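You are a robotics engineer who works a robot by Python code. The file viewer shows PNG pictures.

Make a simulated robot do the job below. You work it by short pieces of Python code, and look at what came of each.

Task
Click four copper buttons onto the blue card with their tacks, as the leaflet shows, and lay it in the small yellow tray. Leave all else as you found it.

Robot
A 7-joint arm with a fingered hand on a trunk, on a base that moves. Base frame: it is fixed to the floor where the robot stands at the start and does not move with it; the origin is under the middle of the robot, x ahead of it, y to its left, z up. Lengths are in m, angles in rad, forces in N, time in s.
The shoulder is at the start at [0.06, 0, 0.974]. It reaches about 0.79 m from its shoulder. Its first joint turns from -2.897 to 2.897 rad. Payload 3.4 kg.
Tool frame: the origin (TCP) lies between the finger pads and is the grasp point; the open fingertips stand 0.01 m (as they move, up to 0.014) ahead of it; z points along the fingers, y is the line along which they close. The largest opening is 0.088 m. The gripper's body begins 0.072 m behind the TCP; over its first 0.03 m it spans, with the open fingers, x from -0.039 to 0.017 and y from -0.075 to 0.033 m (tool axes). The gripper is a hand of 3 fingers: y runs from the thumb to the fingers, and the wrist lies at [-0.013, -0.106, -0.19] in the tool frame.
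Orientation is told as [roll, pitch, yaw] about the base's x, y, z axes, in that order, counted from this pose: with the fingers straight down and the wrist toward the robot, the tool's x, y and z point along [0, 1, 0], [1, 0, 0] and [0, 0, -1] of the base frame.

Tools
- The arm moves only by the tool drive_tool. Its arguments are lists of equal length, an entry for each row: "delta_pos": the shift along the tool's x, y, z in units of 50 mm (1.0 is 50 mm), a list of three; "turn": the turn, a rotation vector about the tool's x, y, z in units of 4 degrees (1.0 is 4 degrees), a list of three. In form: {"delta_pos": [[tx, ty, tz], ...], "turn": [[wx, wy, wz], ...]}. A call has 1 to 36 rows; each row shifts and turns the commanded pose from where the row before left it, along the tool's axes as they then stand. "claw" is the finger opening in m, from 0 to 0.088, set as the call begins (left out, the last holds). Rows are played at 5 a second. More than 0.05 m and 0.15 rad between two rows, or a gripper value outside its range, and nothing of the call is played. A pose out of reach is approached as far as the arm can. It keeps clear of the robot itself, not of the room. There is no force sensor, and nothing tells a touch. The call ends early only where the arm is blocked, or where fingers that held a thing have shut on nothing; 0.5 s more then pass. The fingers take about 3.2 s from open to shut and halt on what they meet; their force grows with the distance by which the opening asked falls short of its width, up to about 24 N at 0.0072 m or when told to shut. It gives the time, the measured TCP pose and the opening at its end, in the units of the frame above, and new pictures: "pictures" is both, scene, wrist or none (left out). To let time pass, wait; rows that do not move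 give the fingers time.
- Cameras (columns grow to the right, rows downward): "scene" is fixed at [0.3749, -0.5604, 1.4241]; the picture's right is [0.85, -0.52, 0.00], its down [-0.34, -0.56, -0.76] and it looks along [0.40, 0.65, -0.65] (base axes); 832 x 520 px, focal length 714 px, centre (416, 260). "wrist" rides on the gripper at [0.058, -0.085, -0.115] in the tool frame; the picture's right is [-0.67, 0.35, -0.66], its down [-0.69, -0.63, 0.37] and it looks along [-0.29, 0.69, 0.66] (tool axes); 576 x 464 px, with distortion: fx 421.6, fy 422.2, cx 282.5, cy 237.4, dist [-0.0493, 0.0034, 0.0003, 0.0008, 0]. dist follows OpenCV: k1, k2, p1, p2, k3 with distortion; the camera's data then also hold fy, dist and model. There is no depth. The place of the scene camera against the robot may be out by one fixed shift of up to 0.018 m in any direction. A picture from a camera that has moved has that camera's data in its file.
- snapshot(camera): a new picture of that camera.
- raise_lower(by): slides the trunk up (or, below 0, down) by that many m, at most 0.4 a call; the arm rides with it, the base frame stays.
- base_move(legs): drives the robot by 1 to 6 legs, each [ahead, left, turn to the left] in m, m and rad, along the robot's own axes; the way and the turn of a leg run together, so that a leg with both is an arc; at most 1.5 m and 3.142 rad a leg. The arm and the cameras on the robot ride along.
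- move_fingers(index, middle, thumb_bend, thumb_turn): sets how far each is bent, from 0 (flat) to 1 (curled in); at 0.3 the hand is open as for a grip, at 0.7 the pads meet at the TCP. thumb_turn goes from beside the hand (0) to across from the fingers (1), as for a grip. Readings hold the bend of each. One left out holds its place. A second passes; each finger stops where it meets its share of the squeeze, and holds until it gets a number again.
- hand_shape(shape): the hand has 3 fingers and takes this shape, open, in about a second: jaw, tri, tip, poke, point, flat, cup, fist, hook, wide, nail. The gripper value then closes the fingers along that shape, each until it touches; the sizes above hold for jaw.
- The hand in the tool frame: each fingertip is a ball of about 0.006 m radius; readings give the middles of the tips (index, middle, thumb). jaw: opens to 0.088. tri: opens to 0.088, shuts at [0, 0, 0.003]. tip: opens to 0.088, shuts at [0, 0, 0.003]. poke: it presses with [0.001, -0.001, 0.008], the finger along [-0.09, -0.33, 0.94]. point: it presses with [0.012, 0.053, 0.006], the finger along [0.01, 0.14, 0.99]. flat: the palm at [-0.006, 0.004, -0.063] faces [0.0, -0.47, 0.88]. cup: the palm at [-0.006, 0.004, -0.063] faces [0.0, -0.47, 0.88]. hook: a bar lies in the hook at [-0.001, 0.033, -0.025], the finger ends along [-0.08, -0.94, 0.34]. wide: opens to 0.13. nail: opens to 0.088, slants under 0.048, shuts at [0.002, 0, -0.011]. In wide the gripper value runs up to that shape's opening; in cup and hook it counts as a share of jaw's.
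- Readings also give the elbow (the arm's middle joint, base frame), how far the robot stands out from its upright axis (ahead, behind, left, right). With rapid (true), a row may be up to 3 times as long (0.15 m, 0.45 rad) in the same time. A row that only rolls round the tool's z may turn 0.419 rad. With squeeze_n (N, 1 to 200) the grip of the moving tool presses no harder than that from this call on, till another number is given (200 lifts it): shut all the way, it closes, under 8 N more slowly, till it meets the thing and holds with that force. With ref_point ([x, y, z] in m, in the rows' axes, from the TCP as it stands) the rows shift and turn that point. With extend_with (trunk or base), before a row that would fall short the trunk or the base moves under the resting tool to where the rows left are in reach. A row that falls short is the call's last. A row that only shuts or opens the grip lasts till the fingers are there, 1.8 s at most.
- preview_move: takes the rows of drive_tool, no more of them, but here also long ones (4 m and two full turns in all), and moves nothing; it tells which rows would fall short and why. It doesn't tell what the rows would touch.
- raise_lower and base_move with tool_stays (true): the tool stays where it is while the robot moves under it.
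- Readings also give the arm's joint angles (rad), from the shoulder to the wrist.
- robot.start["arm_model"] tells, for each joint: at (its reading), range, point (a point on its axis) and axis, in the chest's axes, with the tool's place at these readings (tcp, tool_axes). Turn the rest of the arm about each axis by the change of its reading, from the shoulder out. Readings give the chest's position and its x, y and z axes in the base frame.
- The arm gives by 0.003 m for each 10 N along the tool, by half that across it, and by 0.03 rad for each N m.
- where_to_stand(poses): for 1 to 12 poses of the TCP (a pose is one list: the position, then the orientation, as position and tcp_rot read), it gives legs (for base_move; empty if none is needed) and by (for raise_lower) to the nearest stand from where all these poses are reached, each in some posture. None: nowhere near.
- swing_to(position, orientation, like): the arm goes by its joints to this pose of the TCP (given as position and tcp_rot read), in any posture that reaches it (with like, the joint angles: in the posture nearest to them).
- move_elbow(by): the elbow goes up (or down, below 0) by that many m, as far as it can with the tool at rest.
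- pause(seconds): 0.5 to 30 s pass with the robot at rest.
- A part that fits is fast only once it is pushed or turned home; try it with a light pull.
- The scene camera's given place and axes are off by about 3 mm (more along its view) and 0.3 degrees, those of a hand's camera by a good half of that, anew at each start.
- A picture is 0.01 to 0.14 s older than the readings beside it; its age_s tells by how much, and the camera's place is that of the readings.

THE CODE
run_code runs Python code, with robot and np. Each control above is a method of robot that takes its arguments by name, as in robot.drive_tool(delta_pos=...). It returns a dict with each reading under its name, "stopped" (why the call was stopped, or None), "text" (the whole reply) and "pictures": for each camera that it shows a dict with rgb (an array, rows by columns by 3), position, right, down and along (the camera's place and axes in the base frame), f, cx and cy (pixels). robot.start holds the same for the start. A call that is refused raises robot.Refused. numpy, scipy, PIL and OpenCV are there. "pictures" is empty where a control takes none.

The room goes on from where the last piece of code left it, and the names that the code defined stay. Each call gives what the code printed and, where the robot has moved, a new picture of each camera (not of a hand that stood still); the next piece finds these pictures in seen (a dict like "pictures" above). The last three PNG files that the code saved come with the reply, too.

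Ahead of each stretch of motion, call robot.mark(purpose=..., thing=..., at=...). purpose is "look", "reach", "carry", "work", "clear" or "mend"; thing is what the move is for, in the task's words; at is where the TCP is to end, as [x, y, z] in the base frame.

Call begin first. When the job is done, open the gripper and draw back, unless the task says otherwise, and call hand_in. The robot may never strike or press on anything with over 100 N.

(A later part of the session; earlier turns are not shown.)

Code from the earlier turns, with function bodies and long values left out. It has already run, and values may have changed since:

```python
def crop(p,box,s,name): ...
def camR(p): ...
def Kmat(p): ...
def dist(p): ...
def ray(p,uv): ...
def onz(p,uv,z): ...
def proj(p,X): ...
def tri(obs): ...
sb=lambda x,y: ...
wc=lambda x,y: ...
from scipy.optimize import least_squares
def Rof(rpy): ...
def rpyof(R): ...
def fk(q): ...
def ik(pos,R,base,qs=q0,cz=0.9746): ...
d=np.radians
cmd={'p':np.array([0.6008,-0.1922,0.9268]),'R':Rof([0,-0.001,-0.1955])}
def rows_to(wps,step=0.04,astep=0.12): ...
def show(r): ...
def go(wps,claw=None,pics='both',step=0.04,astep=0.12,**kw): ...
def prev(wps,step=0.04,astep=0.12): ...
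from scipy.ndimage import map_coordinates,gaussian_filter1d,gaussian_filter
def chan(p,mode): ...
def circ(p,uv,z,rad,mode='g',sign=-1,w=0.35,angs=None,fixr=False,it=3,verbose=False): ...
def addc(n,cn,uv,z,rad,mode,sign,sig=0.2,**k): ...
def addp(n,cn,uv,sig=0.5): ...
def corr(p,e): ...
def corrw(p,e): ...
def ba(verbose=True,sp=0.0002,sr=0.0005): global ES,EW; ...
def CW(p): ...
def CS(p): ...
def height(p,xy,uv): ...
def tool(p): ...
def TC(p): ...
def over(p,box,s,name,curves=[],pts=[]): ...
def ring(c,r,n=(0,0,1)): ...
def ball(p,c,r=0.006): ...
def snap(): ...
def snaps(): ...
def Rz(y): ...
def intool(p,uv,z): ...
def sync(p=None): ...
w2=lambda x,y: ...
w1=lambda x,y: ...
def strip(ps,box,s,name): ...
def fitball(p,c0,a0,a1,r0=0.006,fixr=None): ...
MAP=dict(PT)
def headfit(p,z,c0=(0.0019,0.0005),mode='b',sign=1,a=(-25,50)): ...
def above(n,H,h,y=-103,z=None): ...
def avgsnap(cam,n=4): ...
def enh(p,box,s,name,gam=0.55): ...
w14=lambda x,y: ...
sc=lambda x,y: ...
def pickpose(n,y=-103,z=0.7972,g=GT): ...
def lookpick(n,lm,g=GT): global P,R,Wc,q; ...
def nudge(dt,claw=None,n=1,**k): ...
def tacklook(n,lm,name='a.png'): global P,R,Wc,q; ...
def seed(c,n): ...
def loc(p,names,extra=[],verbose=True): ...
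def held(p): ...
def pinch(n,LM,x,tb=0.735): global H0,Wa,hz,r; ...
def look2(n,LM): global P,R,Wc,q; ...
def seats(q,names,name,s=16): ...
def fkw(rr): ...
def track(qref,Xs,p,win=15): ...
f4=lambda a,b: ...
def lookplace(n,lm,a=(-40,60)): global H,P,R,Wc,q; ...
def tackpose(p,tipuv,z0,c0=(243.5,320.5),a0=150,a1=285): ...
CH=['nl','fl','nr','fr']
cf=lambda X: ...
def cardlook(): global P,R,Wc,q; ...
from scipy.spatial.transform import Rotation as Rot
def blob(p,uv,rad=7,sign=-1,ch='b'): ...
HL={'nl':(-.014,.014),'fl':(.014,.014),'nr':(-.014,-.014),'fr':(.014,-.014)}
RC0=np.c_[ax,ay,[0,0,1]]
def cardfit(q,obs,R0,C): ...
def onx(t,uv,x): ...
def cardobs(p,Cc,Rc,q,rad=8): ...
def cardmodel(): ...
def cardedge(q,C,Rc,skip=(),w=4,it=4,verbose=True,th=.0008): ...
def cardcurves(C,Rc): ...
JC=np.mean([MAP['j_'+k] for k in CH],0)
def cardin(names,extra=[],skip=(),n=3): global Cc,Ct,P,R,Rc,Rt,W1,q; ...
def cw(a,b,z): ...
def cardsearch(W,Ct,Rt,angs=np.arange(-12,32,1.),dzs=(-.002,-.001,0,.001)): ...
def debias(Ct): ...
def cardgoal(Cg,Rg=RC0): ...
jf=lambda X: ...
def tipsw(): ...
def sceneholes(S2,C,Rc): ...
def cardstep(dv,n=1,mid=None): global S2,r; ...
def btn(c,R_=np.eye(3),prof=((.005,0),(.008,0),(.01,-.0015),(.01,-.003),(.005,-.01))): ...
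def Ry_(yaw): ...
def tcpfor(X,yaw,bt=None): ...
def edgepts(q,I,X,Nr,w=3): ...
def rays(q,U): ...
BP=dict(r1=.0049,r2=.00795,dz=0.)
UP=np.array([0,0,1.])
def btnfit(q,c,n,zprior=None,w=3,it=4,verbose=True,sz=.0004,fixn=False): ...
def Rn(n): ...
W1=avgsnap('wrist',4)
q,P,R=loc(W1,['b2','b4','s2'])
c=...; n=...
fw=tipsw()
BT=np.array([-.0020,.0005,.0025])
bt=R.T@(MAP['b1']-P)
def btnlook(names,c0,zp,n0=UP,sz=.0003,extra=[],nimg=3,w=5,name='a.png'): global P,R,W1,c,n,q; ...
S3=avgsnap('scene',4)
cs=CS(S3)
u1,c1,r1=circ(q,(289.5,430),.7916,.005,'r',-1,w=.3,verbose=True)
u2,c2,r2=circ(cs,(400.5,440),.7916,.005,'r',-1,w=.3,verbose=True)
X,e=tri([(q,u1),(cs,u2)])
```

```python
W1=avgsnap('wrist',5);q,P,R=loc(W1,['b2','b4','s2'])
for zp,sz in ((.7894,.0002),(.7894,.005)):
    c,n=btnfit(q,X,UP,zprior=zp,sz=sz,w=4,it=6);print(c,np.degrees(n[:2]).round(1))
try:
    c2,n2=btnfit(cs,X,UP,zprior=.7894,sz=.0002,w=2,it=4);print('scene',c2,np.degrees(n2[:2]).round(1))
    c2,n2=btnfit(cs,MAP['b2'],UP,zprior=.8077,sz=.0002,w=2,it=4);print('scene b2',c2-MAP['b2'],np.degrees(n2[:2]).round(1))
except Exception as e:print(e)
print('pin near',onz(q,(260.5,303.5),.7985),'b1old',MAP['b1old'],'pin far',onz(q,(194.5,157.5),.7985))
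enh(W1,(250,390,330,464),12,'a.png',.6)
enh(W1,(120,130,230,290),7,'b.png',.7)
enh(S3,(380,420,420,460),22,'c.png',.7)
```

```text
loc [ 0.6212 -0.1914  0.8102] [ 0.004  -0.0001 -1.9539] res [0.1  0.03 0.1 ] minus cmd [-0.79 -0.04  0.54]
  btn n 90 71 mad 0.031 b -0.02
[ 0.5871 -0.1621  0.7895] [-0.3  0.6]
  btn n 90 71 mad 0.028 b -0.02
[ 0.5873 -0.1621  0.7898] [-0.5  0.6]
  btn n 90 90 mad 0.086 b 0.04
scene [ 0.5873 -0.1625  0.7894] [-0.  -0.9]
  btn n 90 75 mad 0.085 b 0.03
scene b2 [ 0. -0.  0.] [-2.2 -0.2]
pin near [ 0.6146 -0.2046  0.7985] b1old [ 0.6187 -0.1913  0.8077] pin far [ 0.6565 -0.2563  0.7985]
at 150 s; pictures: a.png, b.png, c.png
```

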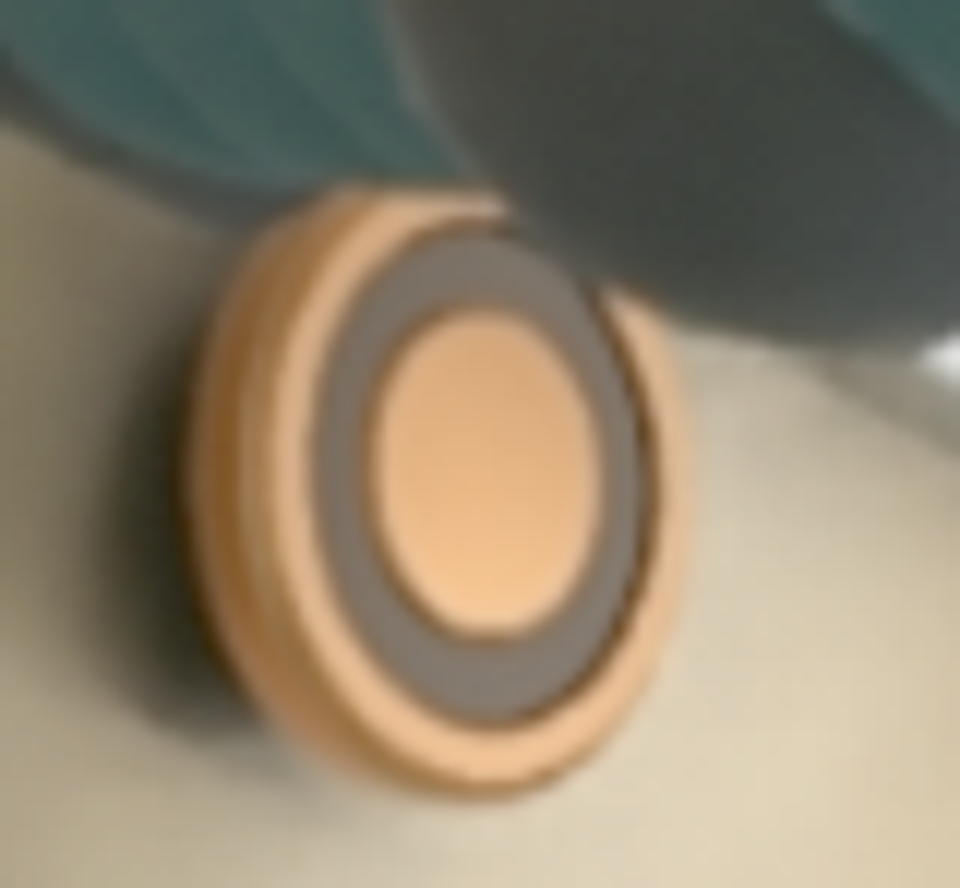

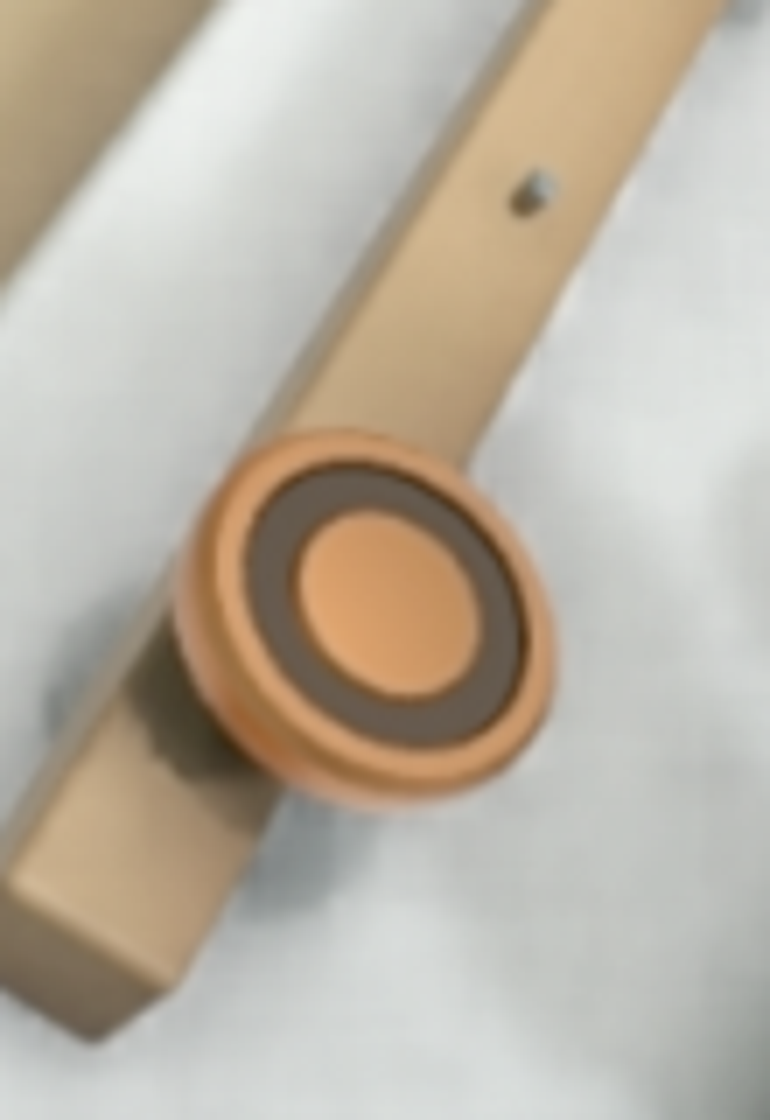

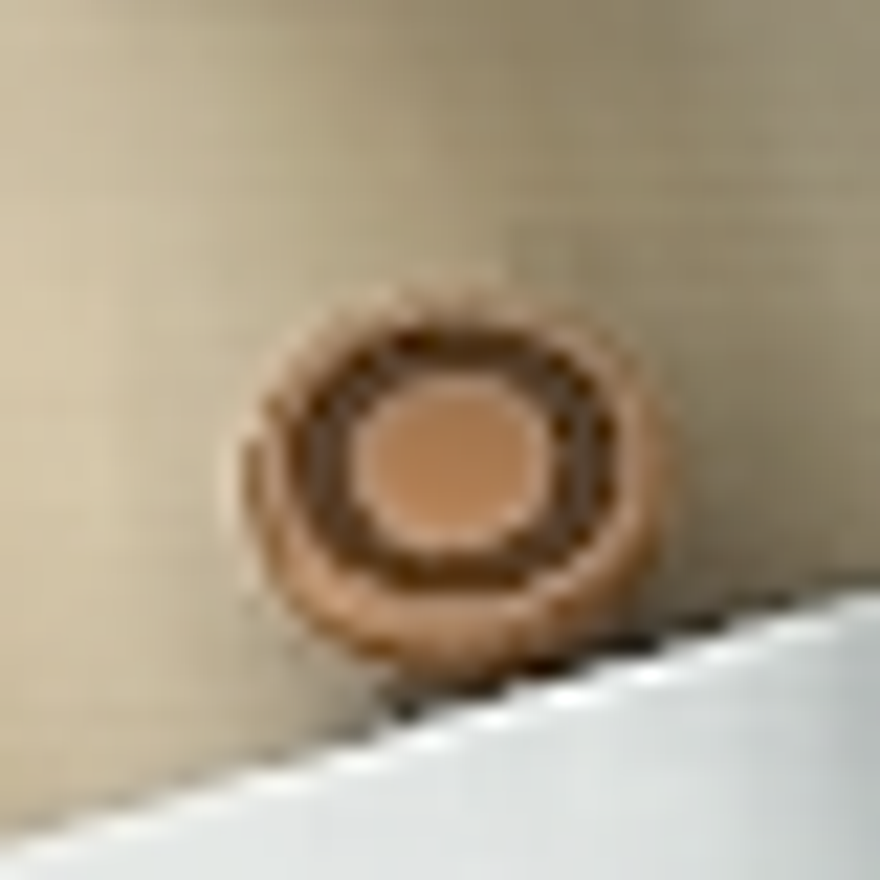

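```python
MAP['b1']=np.array([.5872,-.1622,.7895])
BT=np.array([-.0015,.0010,.0025])
tg=tcpfor(MAP['b1'],-2)
w=[(cmd['p']+[0,0,.022],None),(np.array([.61,-.172,.855]),Ry_(-70)),(tg+[0,0,.045],Ry_(-10)),(tg+[0,0,.022],Ry_(-2)),(tg+[0,0,.014],None)]
prev(w,astep=.14)
```

```text
17 every row is in reach
fingertips at the last pose, as now bent (base frame): [[0.603, -0.158, 0.803], [0.602, -0.172, 0.803], [0.568, -0.162, 0.803]]
at 150 s; pictures: scene, wrist
```

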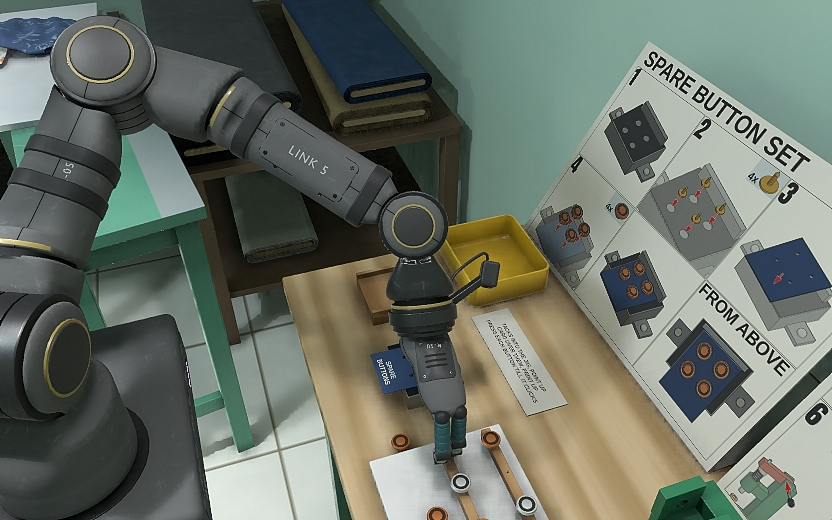

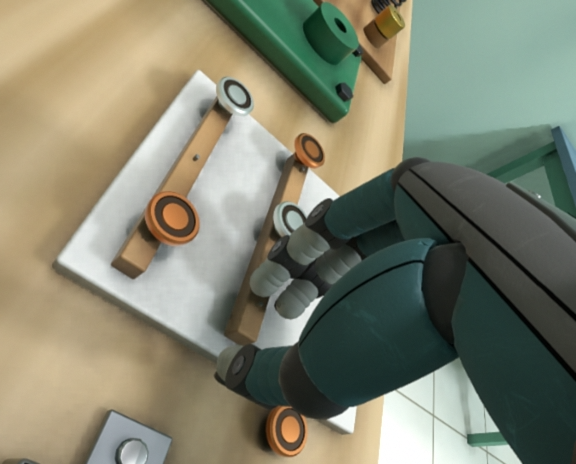

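```python
robot.mark(purpose='mend',thing='copper button',at=list(tg))
r=go(w,astep=.14,pics=None)
W1=avgsnap('wrist',3)
over(CW(W1),(0,0,576,464),2,'a.png',[],[MAP[n_] for n_ in ('b1','b2','b3','b4','s1','s2')])
def vis(W,names=('b1','b2','b3','b4','s1','s2')):
    cq=CW(W);out=[]
    for nm in names:
        u=proj(cq,MAP[nm])
        if 14<u[0]<562 and 14<u[1]<450:out.append((nm,u.round()))
    return out
print(vis(W1))
```

```text
t 154.5 stop None pos [0.5851, -0.1643, 0.8044] rot [0.002, 0.0, -0.032] open 0.0222 
  cmd [ 0.5867 -0.1615  0.8056] [ 0.003   0.001  -0.0349] tips [[0.0053, 0.0169, 0.0027], [-0.0084, 0.0163, 0.0034], [-0.0001, -0.0184, 0.0033]] 
  q [-0.799, 0.005, -1.241, 2.546, 1.461, 0.356, -1.953] chest [0.2295, -0.021, 0.9729]
[('b1', array([236., 326.])), ('b2', array([391., 270.])), ('s1', array([406., 389.])), ('s2', array([469., 376.]))]
at 155 s; pictures: scene, wrist, a.png
```

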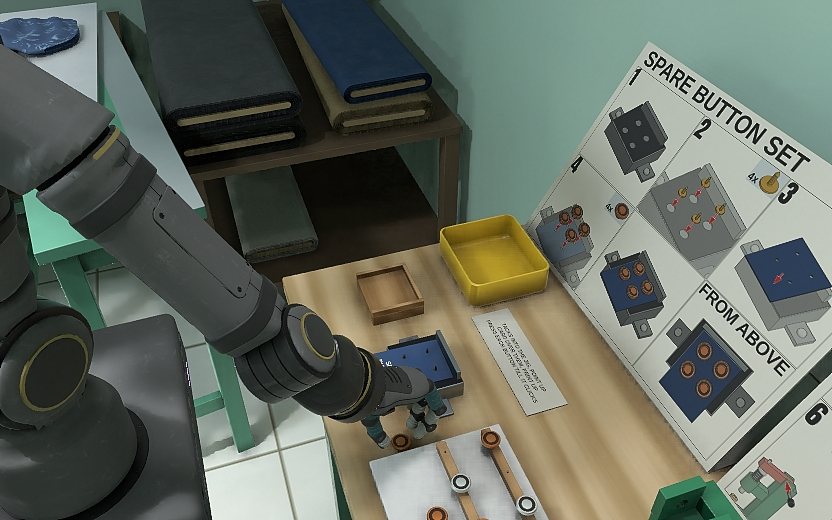

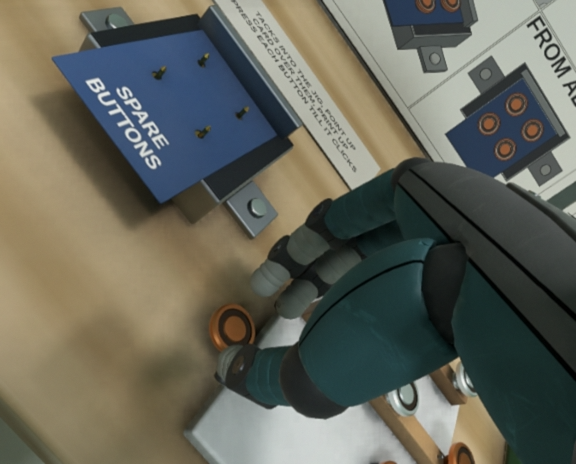

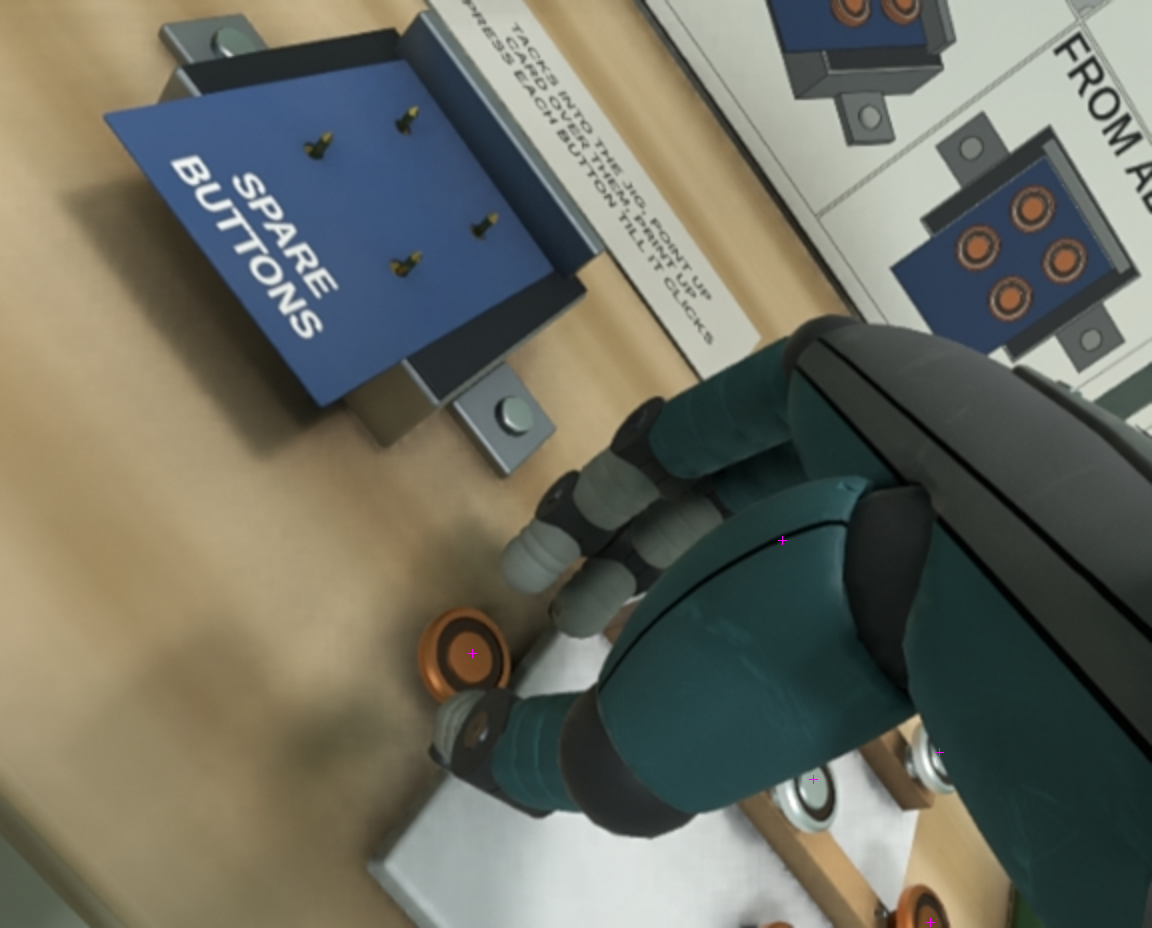

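```python
CJ=JC+RC0@np.array([-.47,.45,1.1])*1e-3;RJ=RC0@Rot.from_rotvec([0,0,d(-1.66)]).as_matrix()
def cardextra(W,skip=(0,),pts=((-.05,.03),(-.05,-.03),(.03,.03),(.03,-.03),(0,0))):
    cq=CW(W);C2,R2=cardedge(cq,CJ,RJ,skip=skip,w=6,it=5)
    return [(CJ+RJ@np.r_[p_,0],proj(cq,C2+R2@np.r_[p_,0])) for p_ in pts]
q,P,R=loc(W1,['b1','s1'],cardextra(W1))
c,n=btnfit(q,MAP['b1'],UP,zprior=.7895,sz=.002);print(c,np.degrees(n[:2]))
bt=R.T@(MAP['b1']-P);print('bt',bt)
qC,WC=q,W1
over(q,(130,30,270,160),8,'a.png',[],[MAP['j_'+k]+[0,0,.0079] for k in CH])
```

```text
cardfit n [ 0 28 28 38 38] mad 0.09 bias 0.96 med [np.float64(0.01), np.float64(-0.01), np.float64(-0.02), np.float64(-0.01)]
loc [ 0.5858 -0.164   0.8062] [ 0.0051 -0.0012 -0.0314] res [1.23 0.18 0.68 1.08 0.12 0.72 0.34] minus cmd [-0.88 -2.52  0.64]
  btn n 90 67 mad 0.026 b 0.02
[ 0.5874 -0.1627  0.7894] [-0.3091  0.7768]
bt [0.0017 0.0014 0.0168]
at 155 s; pictures: a.png
```

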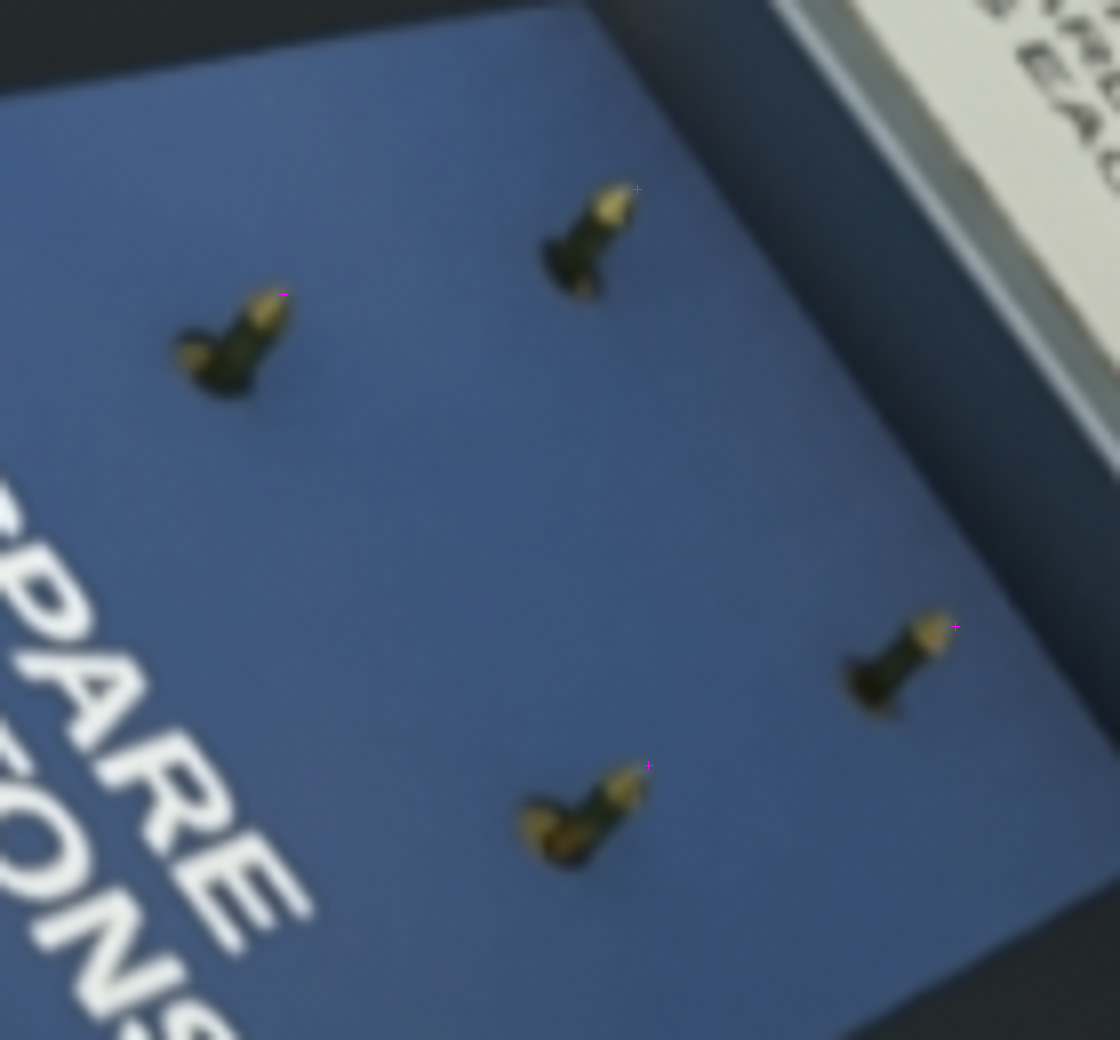

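```python
bt=R.T@(c-P);dv=bt-BT;print(dv)
p0=cmd['p'].copy();Rc_=cmd['R']
r=go([(p0+Rc_@np.r_[dv[:2],.003],None),(p0+Rc_@np.r_[dv[:2],.009],None),(p0+Rc_@dv,None)],pics=None)
def btnlook(names,c0,zp,n0=UP,sz=.002,card=True,nimg=3,w=5,name='a.png',skip=(0,)):
    global W1,q,P,R,c,n
    W1=avgsnap('wrist',nimg);q,P,R=loc(W1,names,cardextra(W1,skip) if card else [])
    try:
        c,n=btnfit(q,c0,n0,zprior=zp,sz=.0003,w=w,it=3,verbose=False)
        c,n=btnfit(q,c,n,zprior=zp,sz=sz,w=2,it=4)
        print('moved',((c-c0)*1e3).round(2),'tilt',np.degrees(n[:2]).round(1),'tool',(R.T@(c-P)*1e3).round(2),np.degrees((R.T@n)[:2]).round(1))
    except Exception as e:print('no fit',str(e)[:60]);c,n=c0,n0
    over(q,(215,255,325,385),8,name,[ball(q,x,rr) for x,rr in zip(tipsw(),(.0057,.0057,.00635))]+btn(c,Rn(n),prof=((.00493,0),(.00793,0),(.01,-.0029))))
MAP['b1']=c.copy()
btnlook(['b1'],MAP['b1'],.7895)
```

```text
[0.0027 0.0005 0.0144]
t 156.3 stop None pos [0.585, -0.1608, 0.7911] rot [0.001, 0.0, -0.032] open 0.0222 
  cmd [ 0.5873 -0.1587  0.7912] [ 0.003   0.001  -0.0349] tips [[0.0053, 0.0169, 0.0027], [-0.0084, 0.0163, 0.0034], [-0.0001, -0.0184, 0.0033]] 
  q [-0.768, 0.148, -1.203, 2.559, 1.688, 0.464, -2.114] chest [0.2295, -0.0209, 0.9729]
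  cardfit n [ 0 28 28 38 38] mad 0.07 bias 1.01 med [np.float64(0.01), np.float64(-0.03), np.float64(-0.02), np.float64(-0.04)]
loc [ 0.5857 -0.1606  0.7916] [ 0.002  -0.0015 -0.0316] res [1.06 0.44 0.69 0.1  0.45 0.2 ] minus cmd [-1.57 -1.87  0.35]
  btn n 90 76 mad 0.029 b 0.01
moved [-0.51 -0.05  0.6 ] tilt [-0.3  0.4] tool [-2.16  1.22  1.6 ] [ 0.6 -0.2]
at 156 s; pictures: scene, wrist, a.png
```

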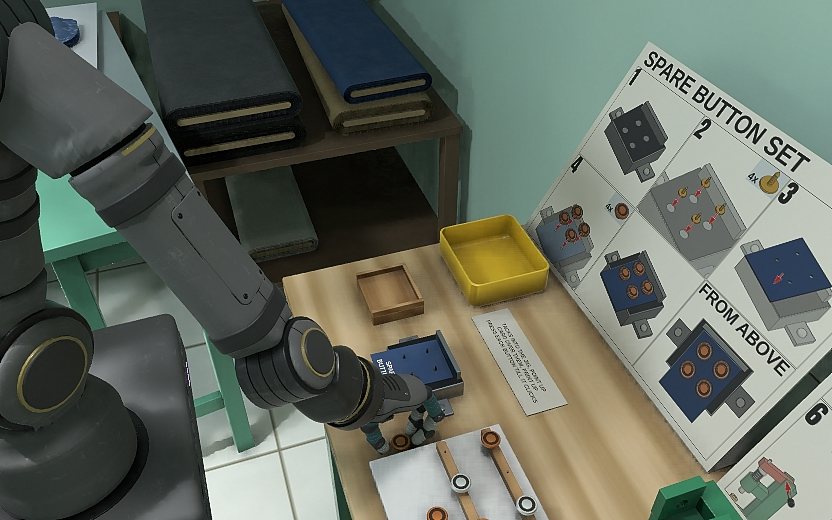

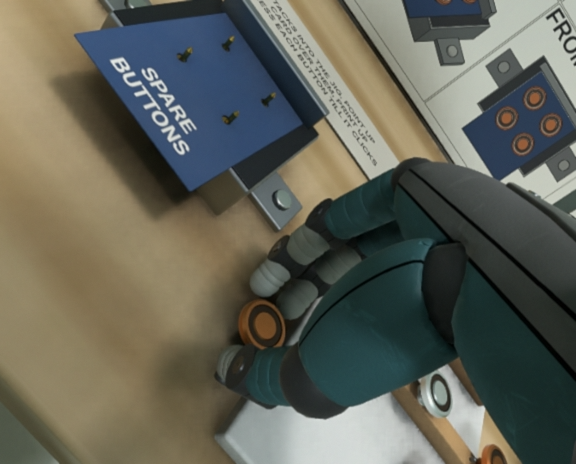

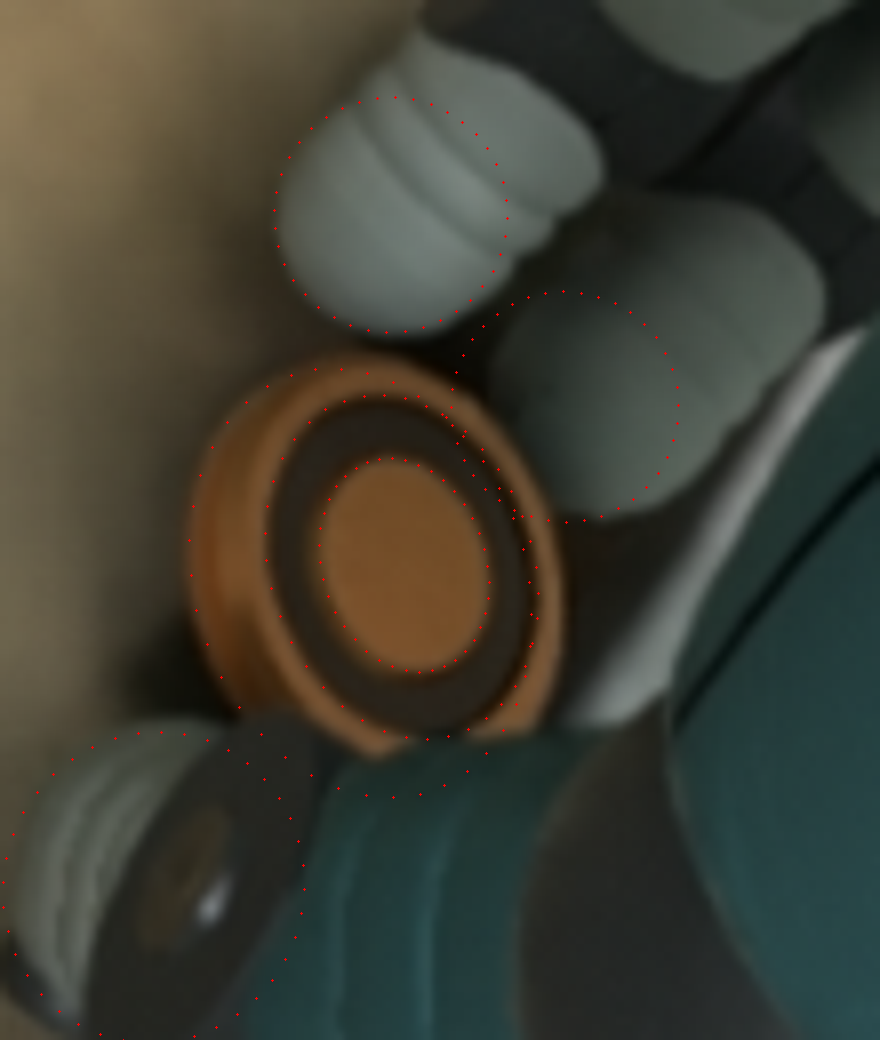

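```python
S3=avgsnap('scene',8);cs=CS(S3)
cs2=dict(cs);cs2['rgb']=(255*(cs['rgb']/255.)**.6).astype(np.uint8)
c2,n2=btnfit(cs,c,UP,zprior=.7895,sz=.0002,w=2,it=4,fixn=True);print(c2)
Xb,e=tri([(q,proj(q,c)),(cs,proj(cs,c2))]);print('tri',Xb,e,'tool',R.T@(Xb-P))
fw=tipsw()
over(cs2,(362,405,442,465),14,'a.png',[ball(cs,x,rr) for x,rr in zip(fw,(.0057,.0057,.00635))]+btn(Xb,prof=((.00493,0),(.01,-.0029))))
over(cs2,(362,405,442,465),14,'b.png')
```

```text
btn n 90 90 mad 0.099 b 0.04
[ 0.5872 -0.1626  0.7896]
tri [ 0.587  -0.1628  0.7899] [0.0001, 0.0001] tool [-0.0022  0.0014  0.0017]
at 156 s; pictures: a.png, b.png
```

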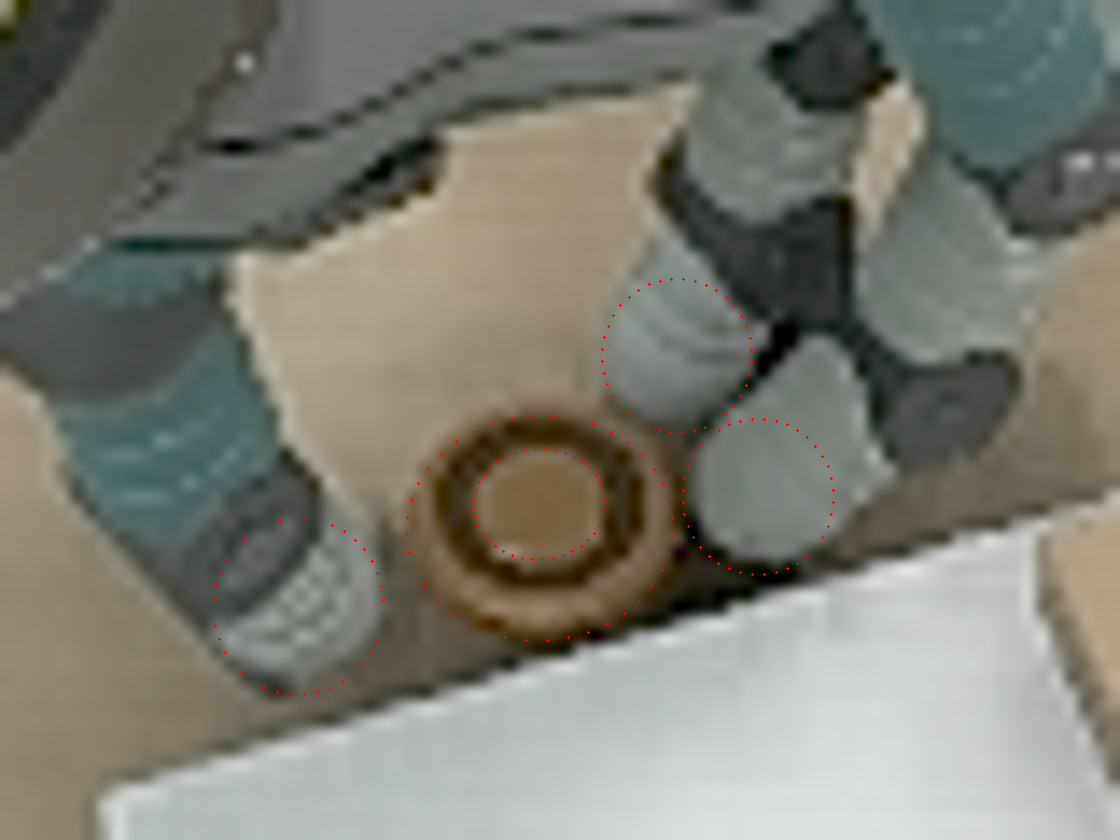

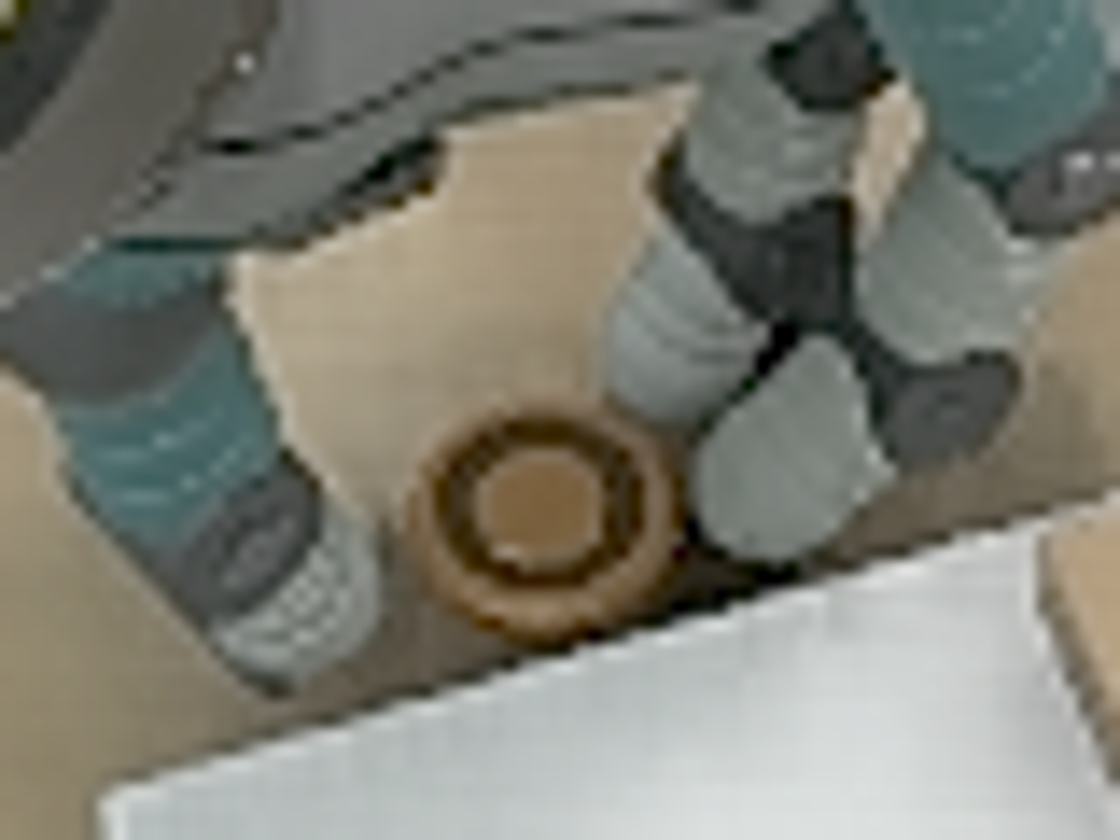

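```python
MAP['b1']=Xb.copy()
r=nudge([0,0,-.0003],claw=.015,n=5,squeeze_n=1.5)
btnlook([],MAP['b1'],.7899)
print(r['bend'])
```

```text
t 157.8 stop None pos [0.5851, -0.1607, 0.7911] rot [0.001, 0.0, -0.032] open 0.0163 
  cmd [ 0.5873 -0.1587  0.7915] [ 0.003   0.001  -0.0349] tips [[0.0056, 0.0127, 0.0032], [-0.0091, 0.0147, 0.0028], [-0.0009, -0.0142, 0.0019]] 
  q [-0.77, 0.148, -1.203, 2.559, 1.688, 0.464, -2.112] chest [0.2296, -0.0209, 0.9729]
  cardfit n [ 0 28 28 38 38] mad 0.07 bias 1.3 med [np.float64(-0.05), np.float64(0.03), np.float64(-0.03), np.float64(0.02)]
loc [ 0.5847 -0.1604  0.7928] [ 0.0004  0.0005 -0.0308] res [0.16 0.08 0.1  0.15 0.05] minus cmd [-2.6  -1.63  1.22]
  btn n 63 54 mad 0.019 b 0.01
moved [-1.61  0.48  2.18] tilt [1.6 2. ] tool [-1.98  0.79  0.69] [2.1 1.5]
[0.63, 0.62, 0.63, 1.0]
at 158 s; pictures: scene, wrist, a.png
```

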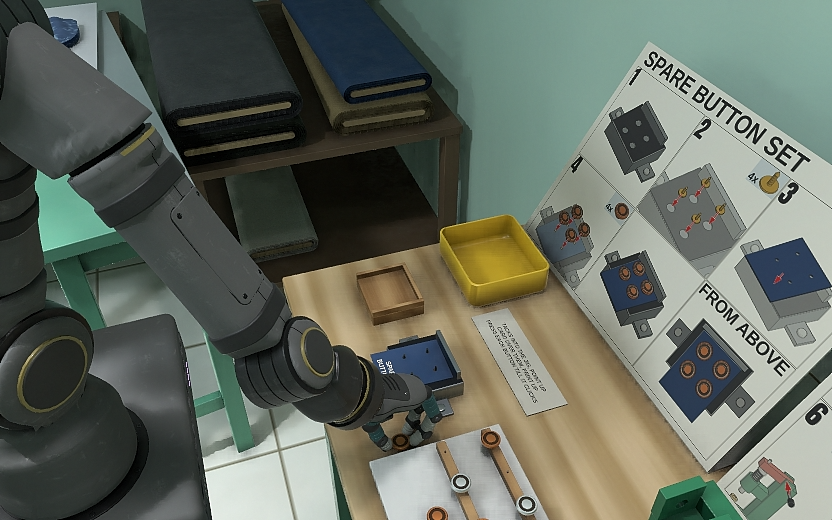

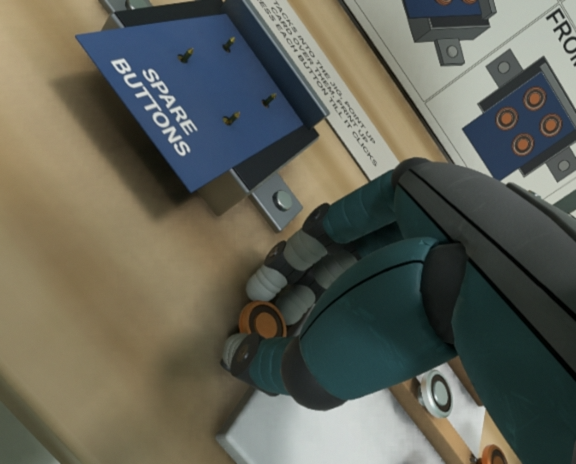

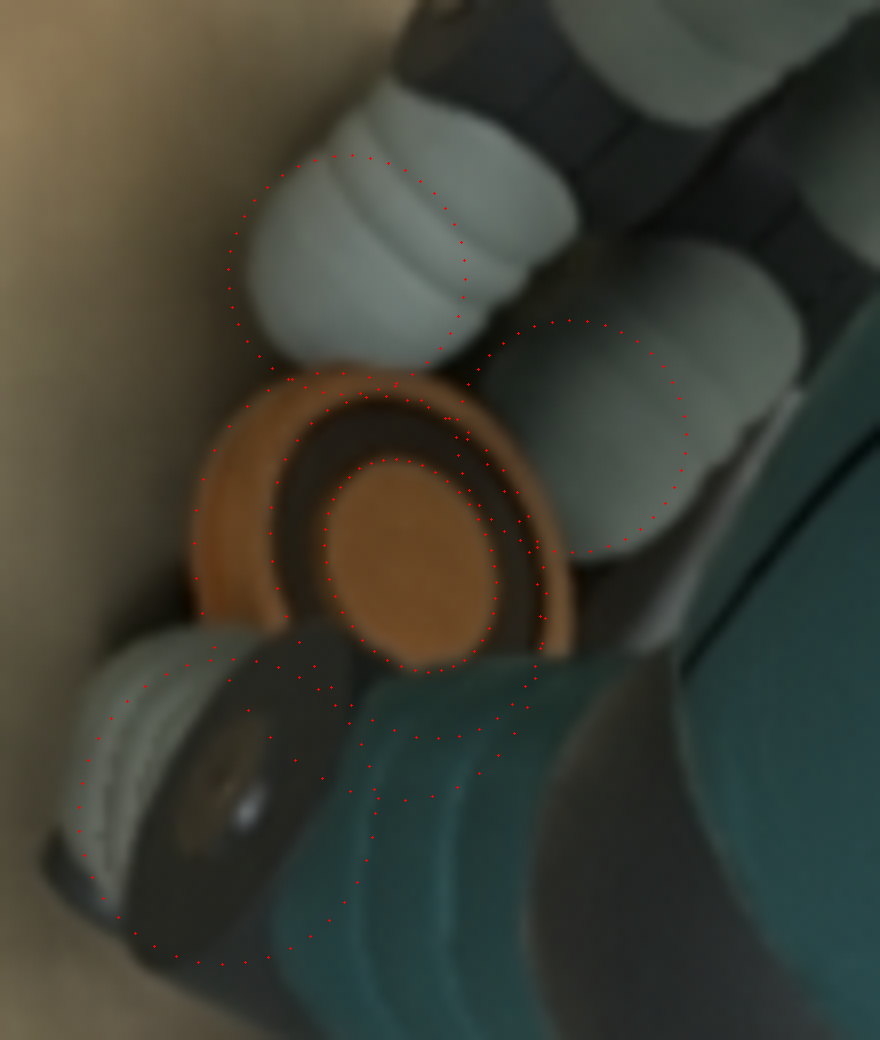

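```python
TIP={k:JC+RC0@np.r_[np.array(HL[k])+np.array(v)*1e-3,.0079] for k,v in {'fr':(.05,-.1),'fl':(.2,.45),'nr':(-.25,.15),'nl':(-.3,.3)}.items()}
robot.mark(purpose='carry',thing='copper button',at=list(TIP['nl']+[0,0,.007]))
r=go([(cmd['p']+[0,0,.004],None),(cmd['p']+[0,0,.010],None)],pics=None)
def inhand(W,bt0=np.array([-.002,.001,.0015]),n0=np.array([0,0,-1.]),w=4):
    t=TC(W);ct,nt=btnfit(t,bt0,n0,zprior=bt0[2],sz=.0003,w=w,it=3,verbose=False)
    cf_,_=btnfit(t,ct,nt,zprior=bt0[2],sz=.004,w=2,it=4,verbose=False)
    ct,nt=btnfit(t,ct,nt,zprior=bt0[2],sz=.0001,w=2,it=4)
    print('in hand',(ct*1e3).round(2),'tilt',np.degrees(nt[:2]).round(1),'free z',(cf_[2]*1e3).round(2));return ct,nt
ct,nt=inhand(W1)
W1=avgsnap('wrist',2);ct,nt=inhand(W1,ct,nt)
crop(W1,(215,255,325,385),8,'a.png')
```

```text
t 158.8 stop None pos [0.5871, -0.1603, 0.7997] rot [0.001, 0.0, -0.032] open 0.0163 
  cmd [ 0.5873 -0.1587  0.8015] [ 0.003   0.001  -0.0349] tips [[0.0056, 0.0127, 0.0032], [-0.0091, 0.0147, 0.0028], [-0.0009, -0.0142, 0.0019]] 
  q [-0.798, 0.058, -1.225, 2.552, 1.564, 0.389, -2.023] chest [0.2296, -0.021, 0.9729]
  btn n 64 54 mad 0.017 b 0.0
in hand [-2.36  1.38  1.48] tilt [2.5 1.3] free z 0.49
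  btn n 62 53 mad 0.035 b 0.0
in hand [-2.46  1.26  1.47] tilt [1.2 0.5] free z 0.79
at 159 s; pictures: scene, wrist, a.png
```

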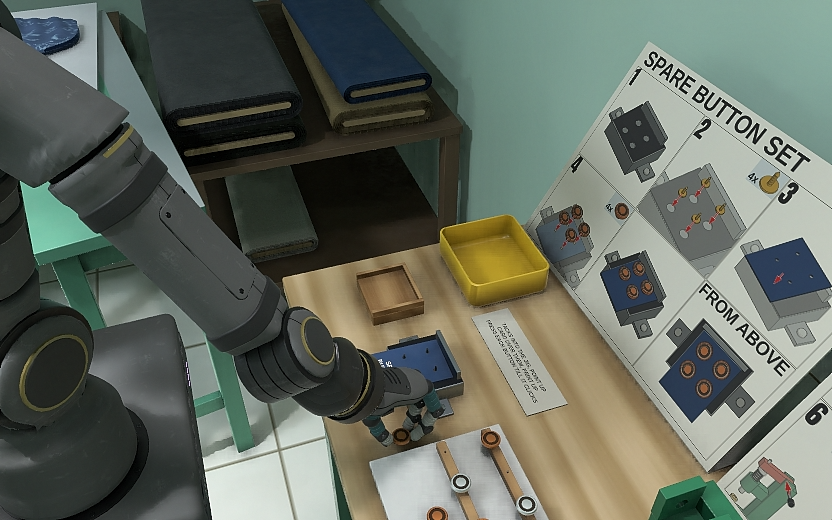

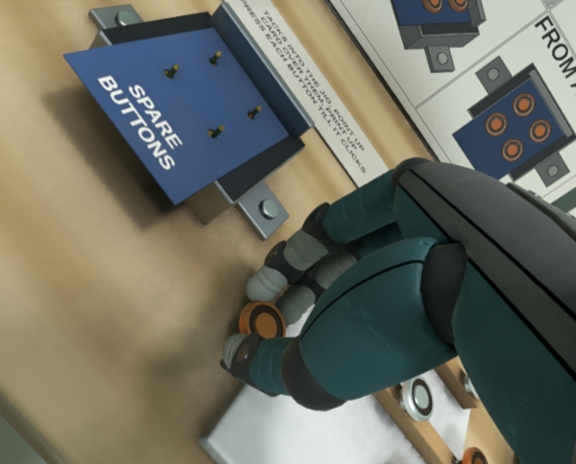

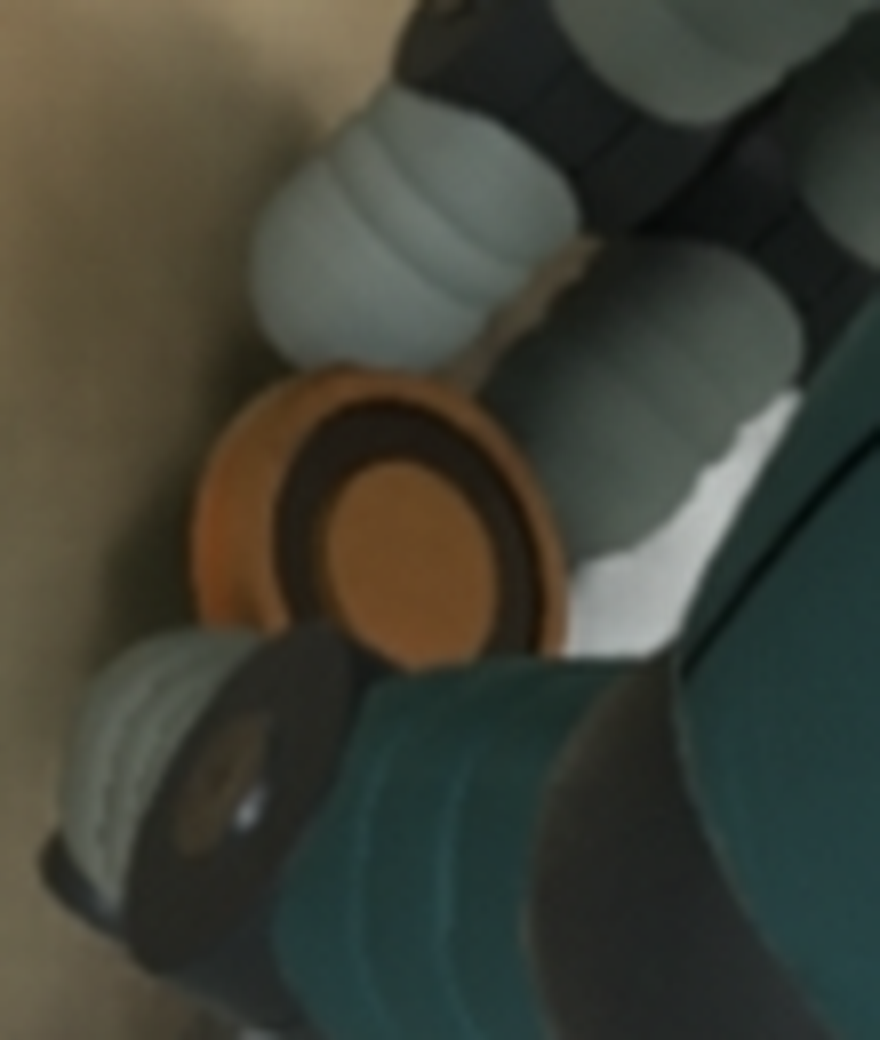

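```python
HB=.0099
OFF=np.array([-.0005,-.0012,0])
tg=tcpfor(TIP['nl']+[0,0,HB+.006],-4,ct)
p0=cmd['p'].copy()
r=go([(p0+[.002,.003,.02],None),(p0*.6+tg*.4+[0,0,.02],None),(tg+[-.004,-.006,.004],Ry_(-4),.03),(tg,None)],pics=None)
W1=avgsnap('wrist',3);ct,nt=inhand(W1,ct,nt);S3=avgsnap('scene',4)
over(CW(W1),(0,100,400,464),2.8,'a.png',cardcurves(CJ,RJ),list(TIP.values()))
over(CS(S3),(360,310,480,420),9,'b.png',[],list(TIP.values()))
```

```text
t 160.3 stop None pos [0.6399, -0.073, 0.8287] rot [0.004, 0.004, -0.067] open 0.0163 
  cmd [ 0.6421 -0.0726  0.8286] [ 0.003   0.001  -0.0698] tips [[0.0056, 0.0127, 0.0032], [-0.0091, 0.0147, 0.0028], [-0.0009, -0.0142, 0.0019]] 
  q [-0.564, -0.045, -0.548, 2.484, 0.73, 0.077, -0.831] chest [0.2296, -0.0208, 0.9729]
  btn n 62 53 mad 0.024 b 0.02
in hand [-2.44  1.22  1.45] tilt [1.3 0.2] free z 0.4
at 160 s; pictures: scene, wrist, a.png, b.png
```

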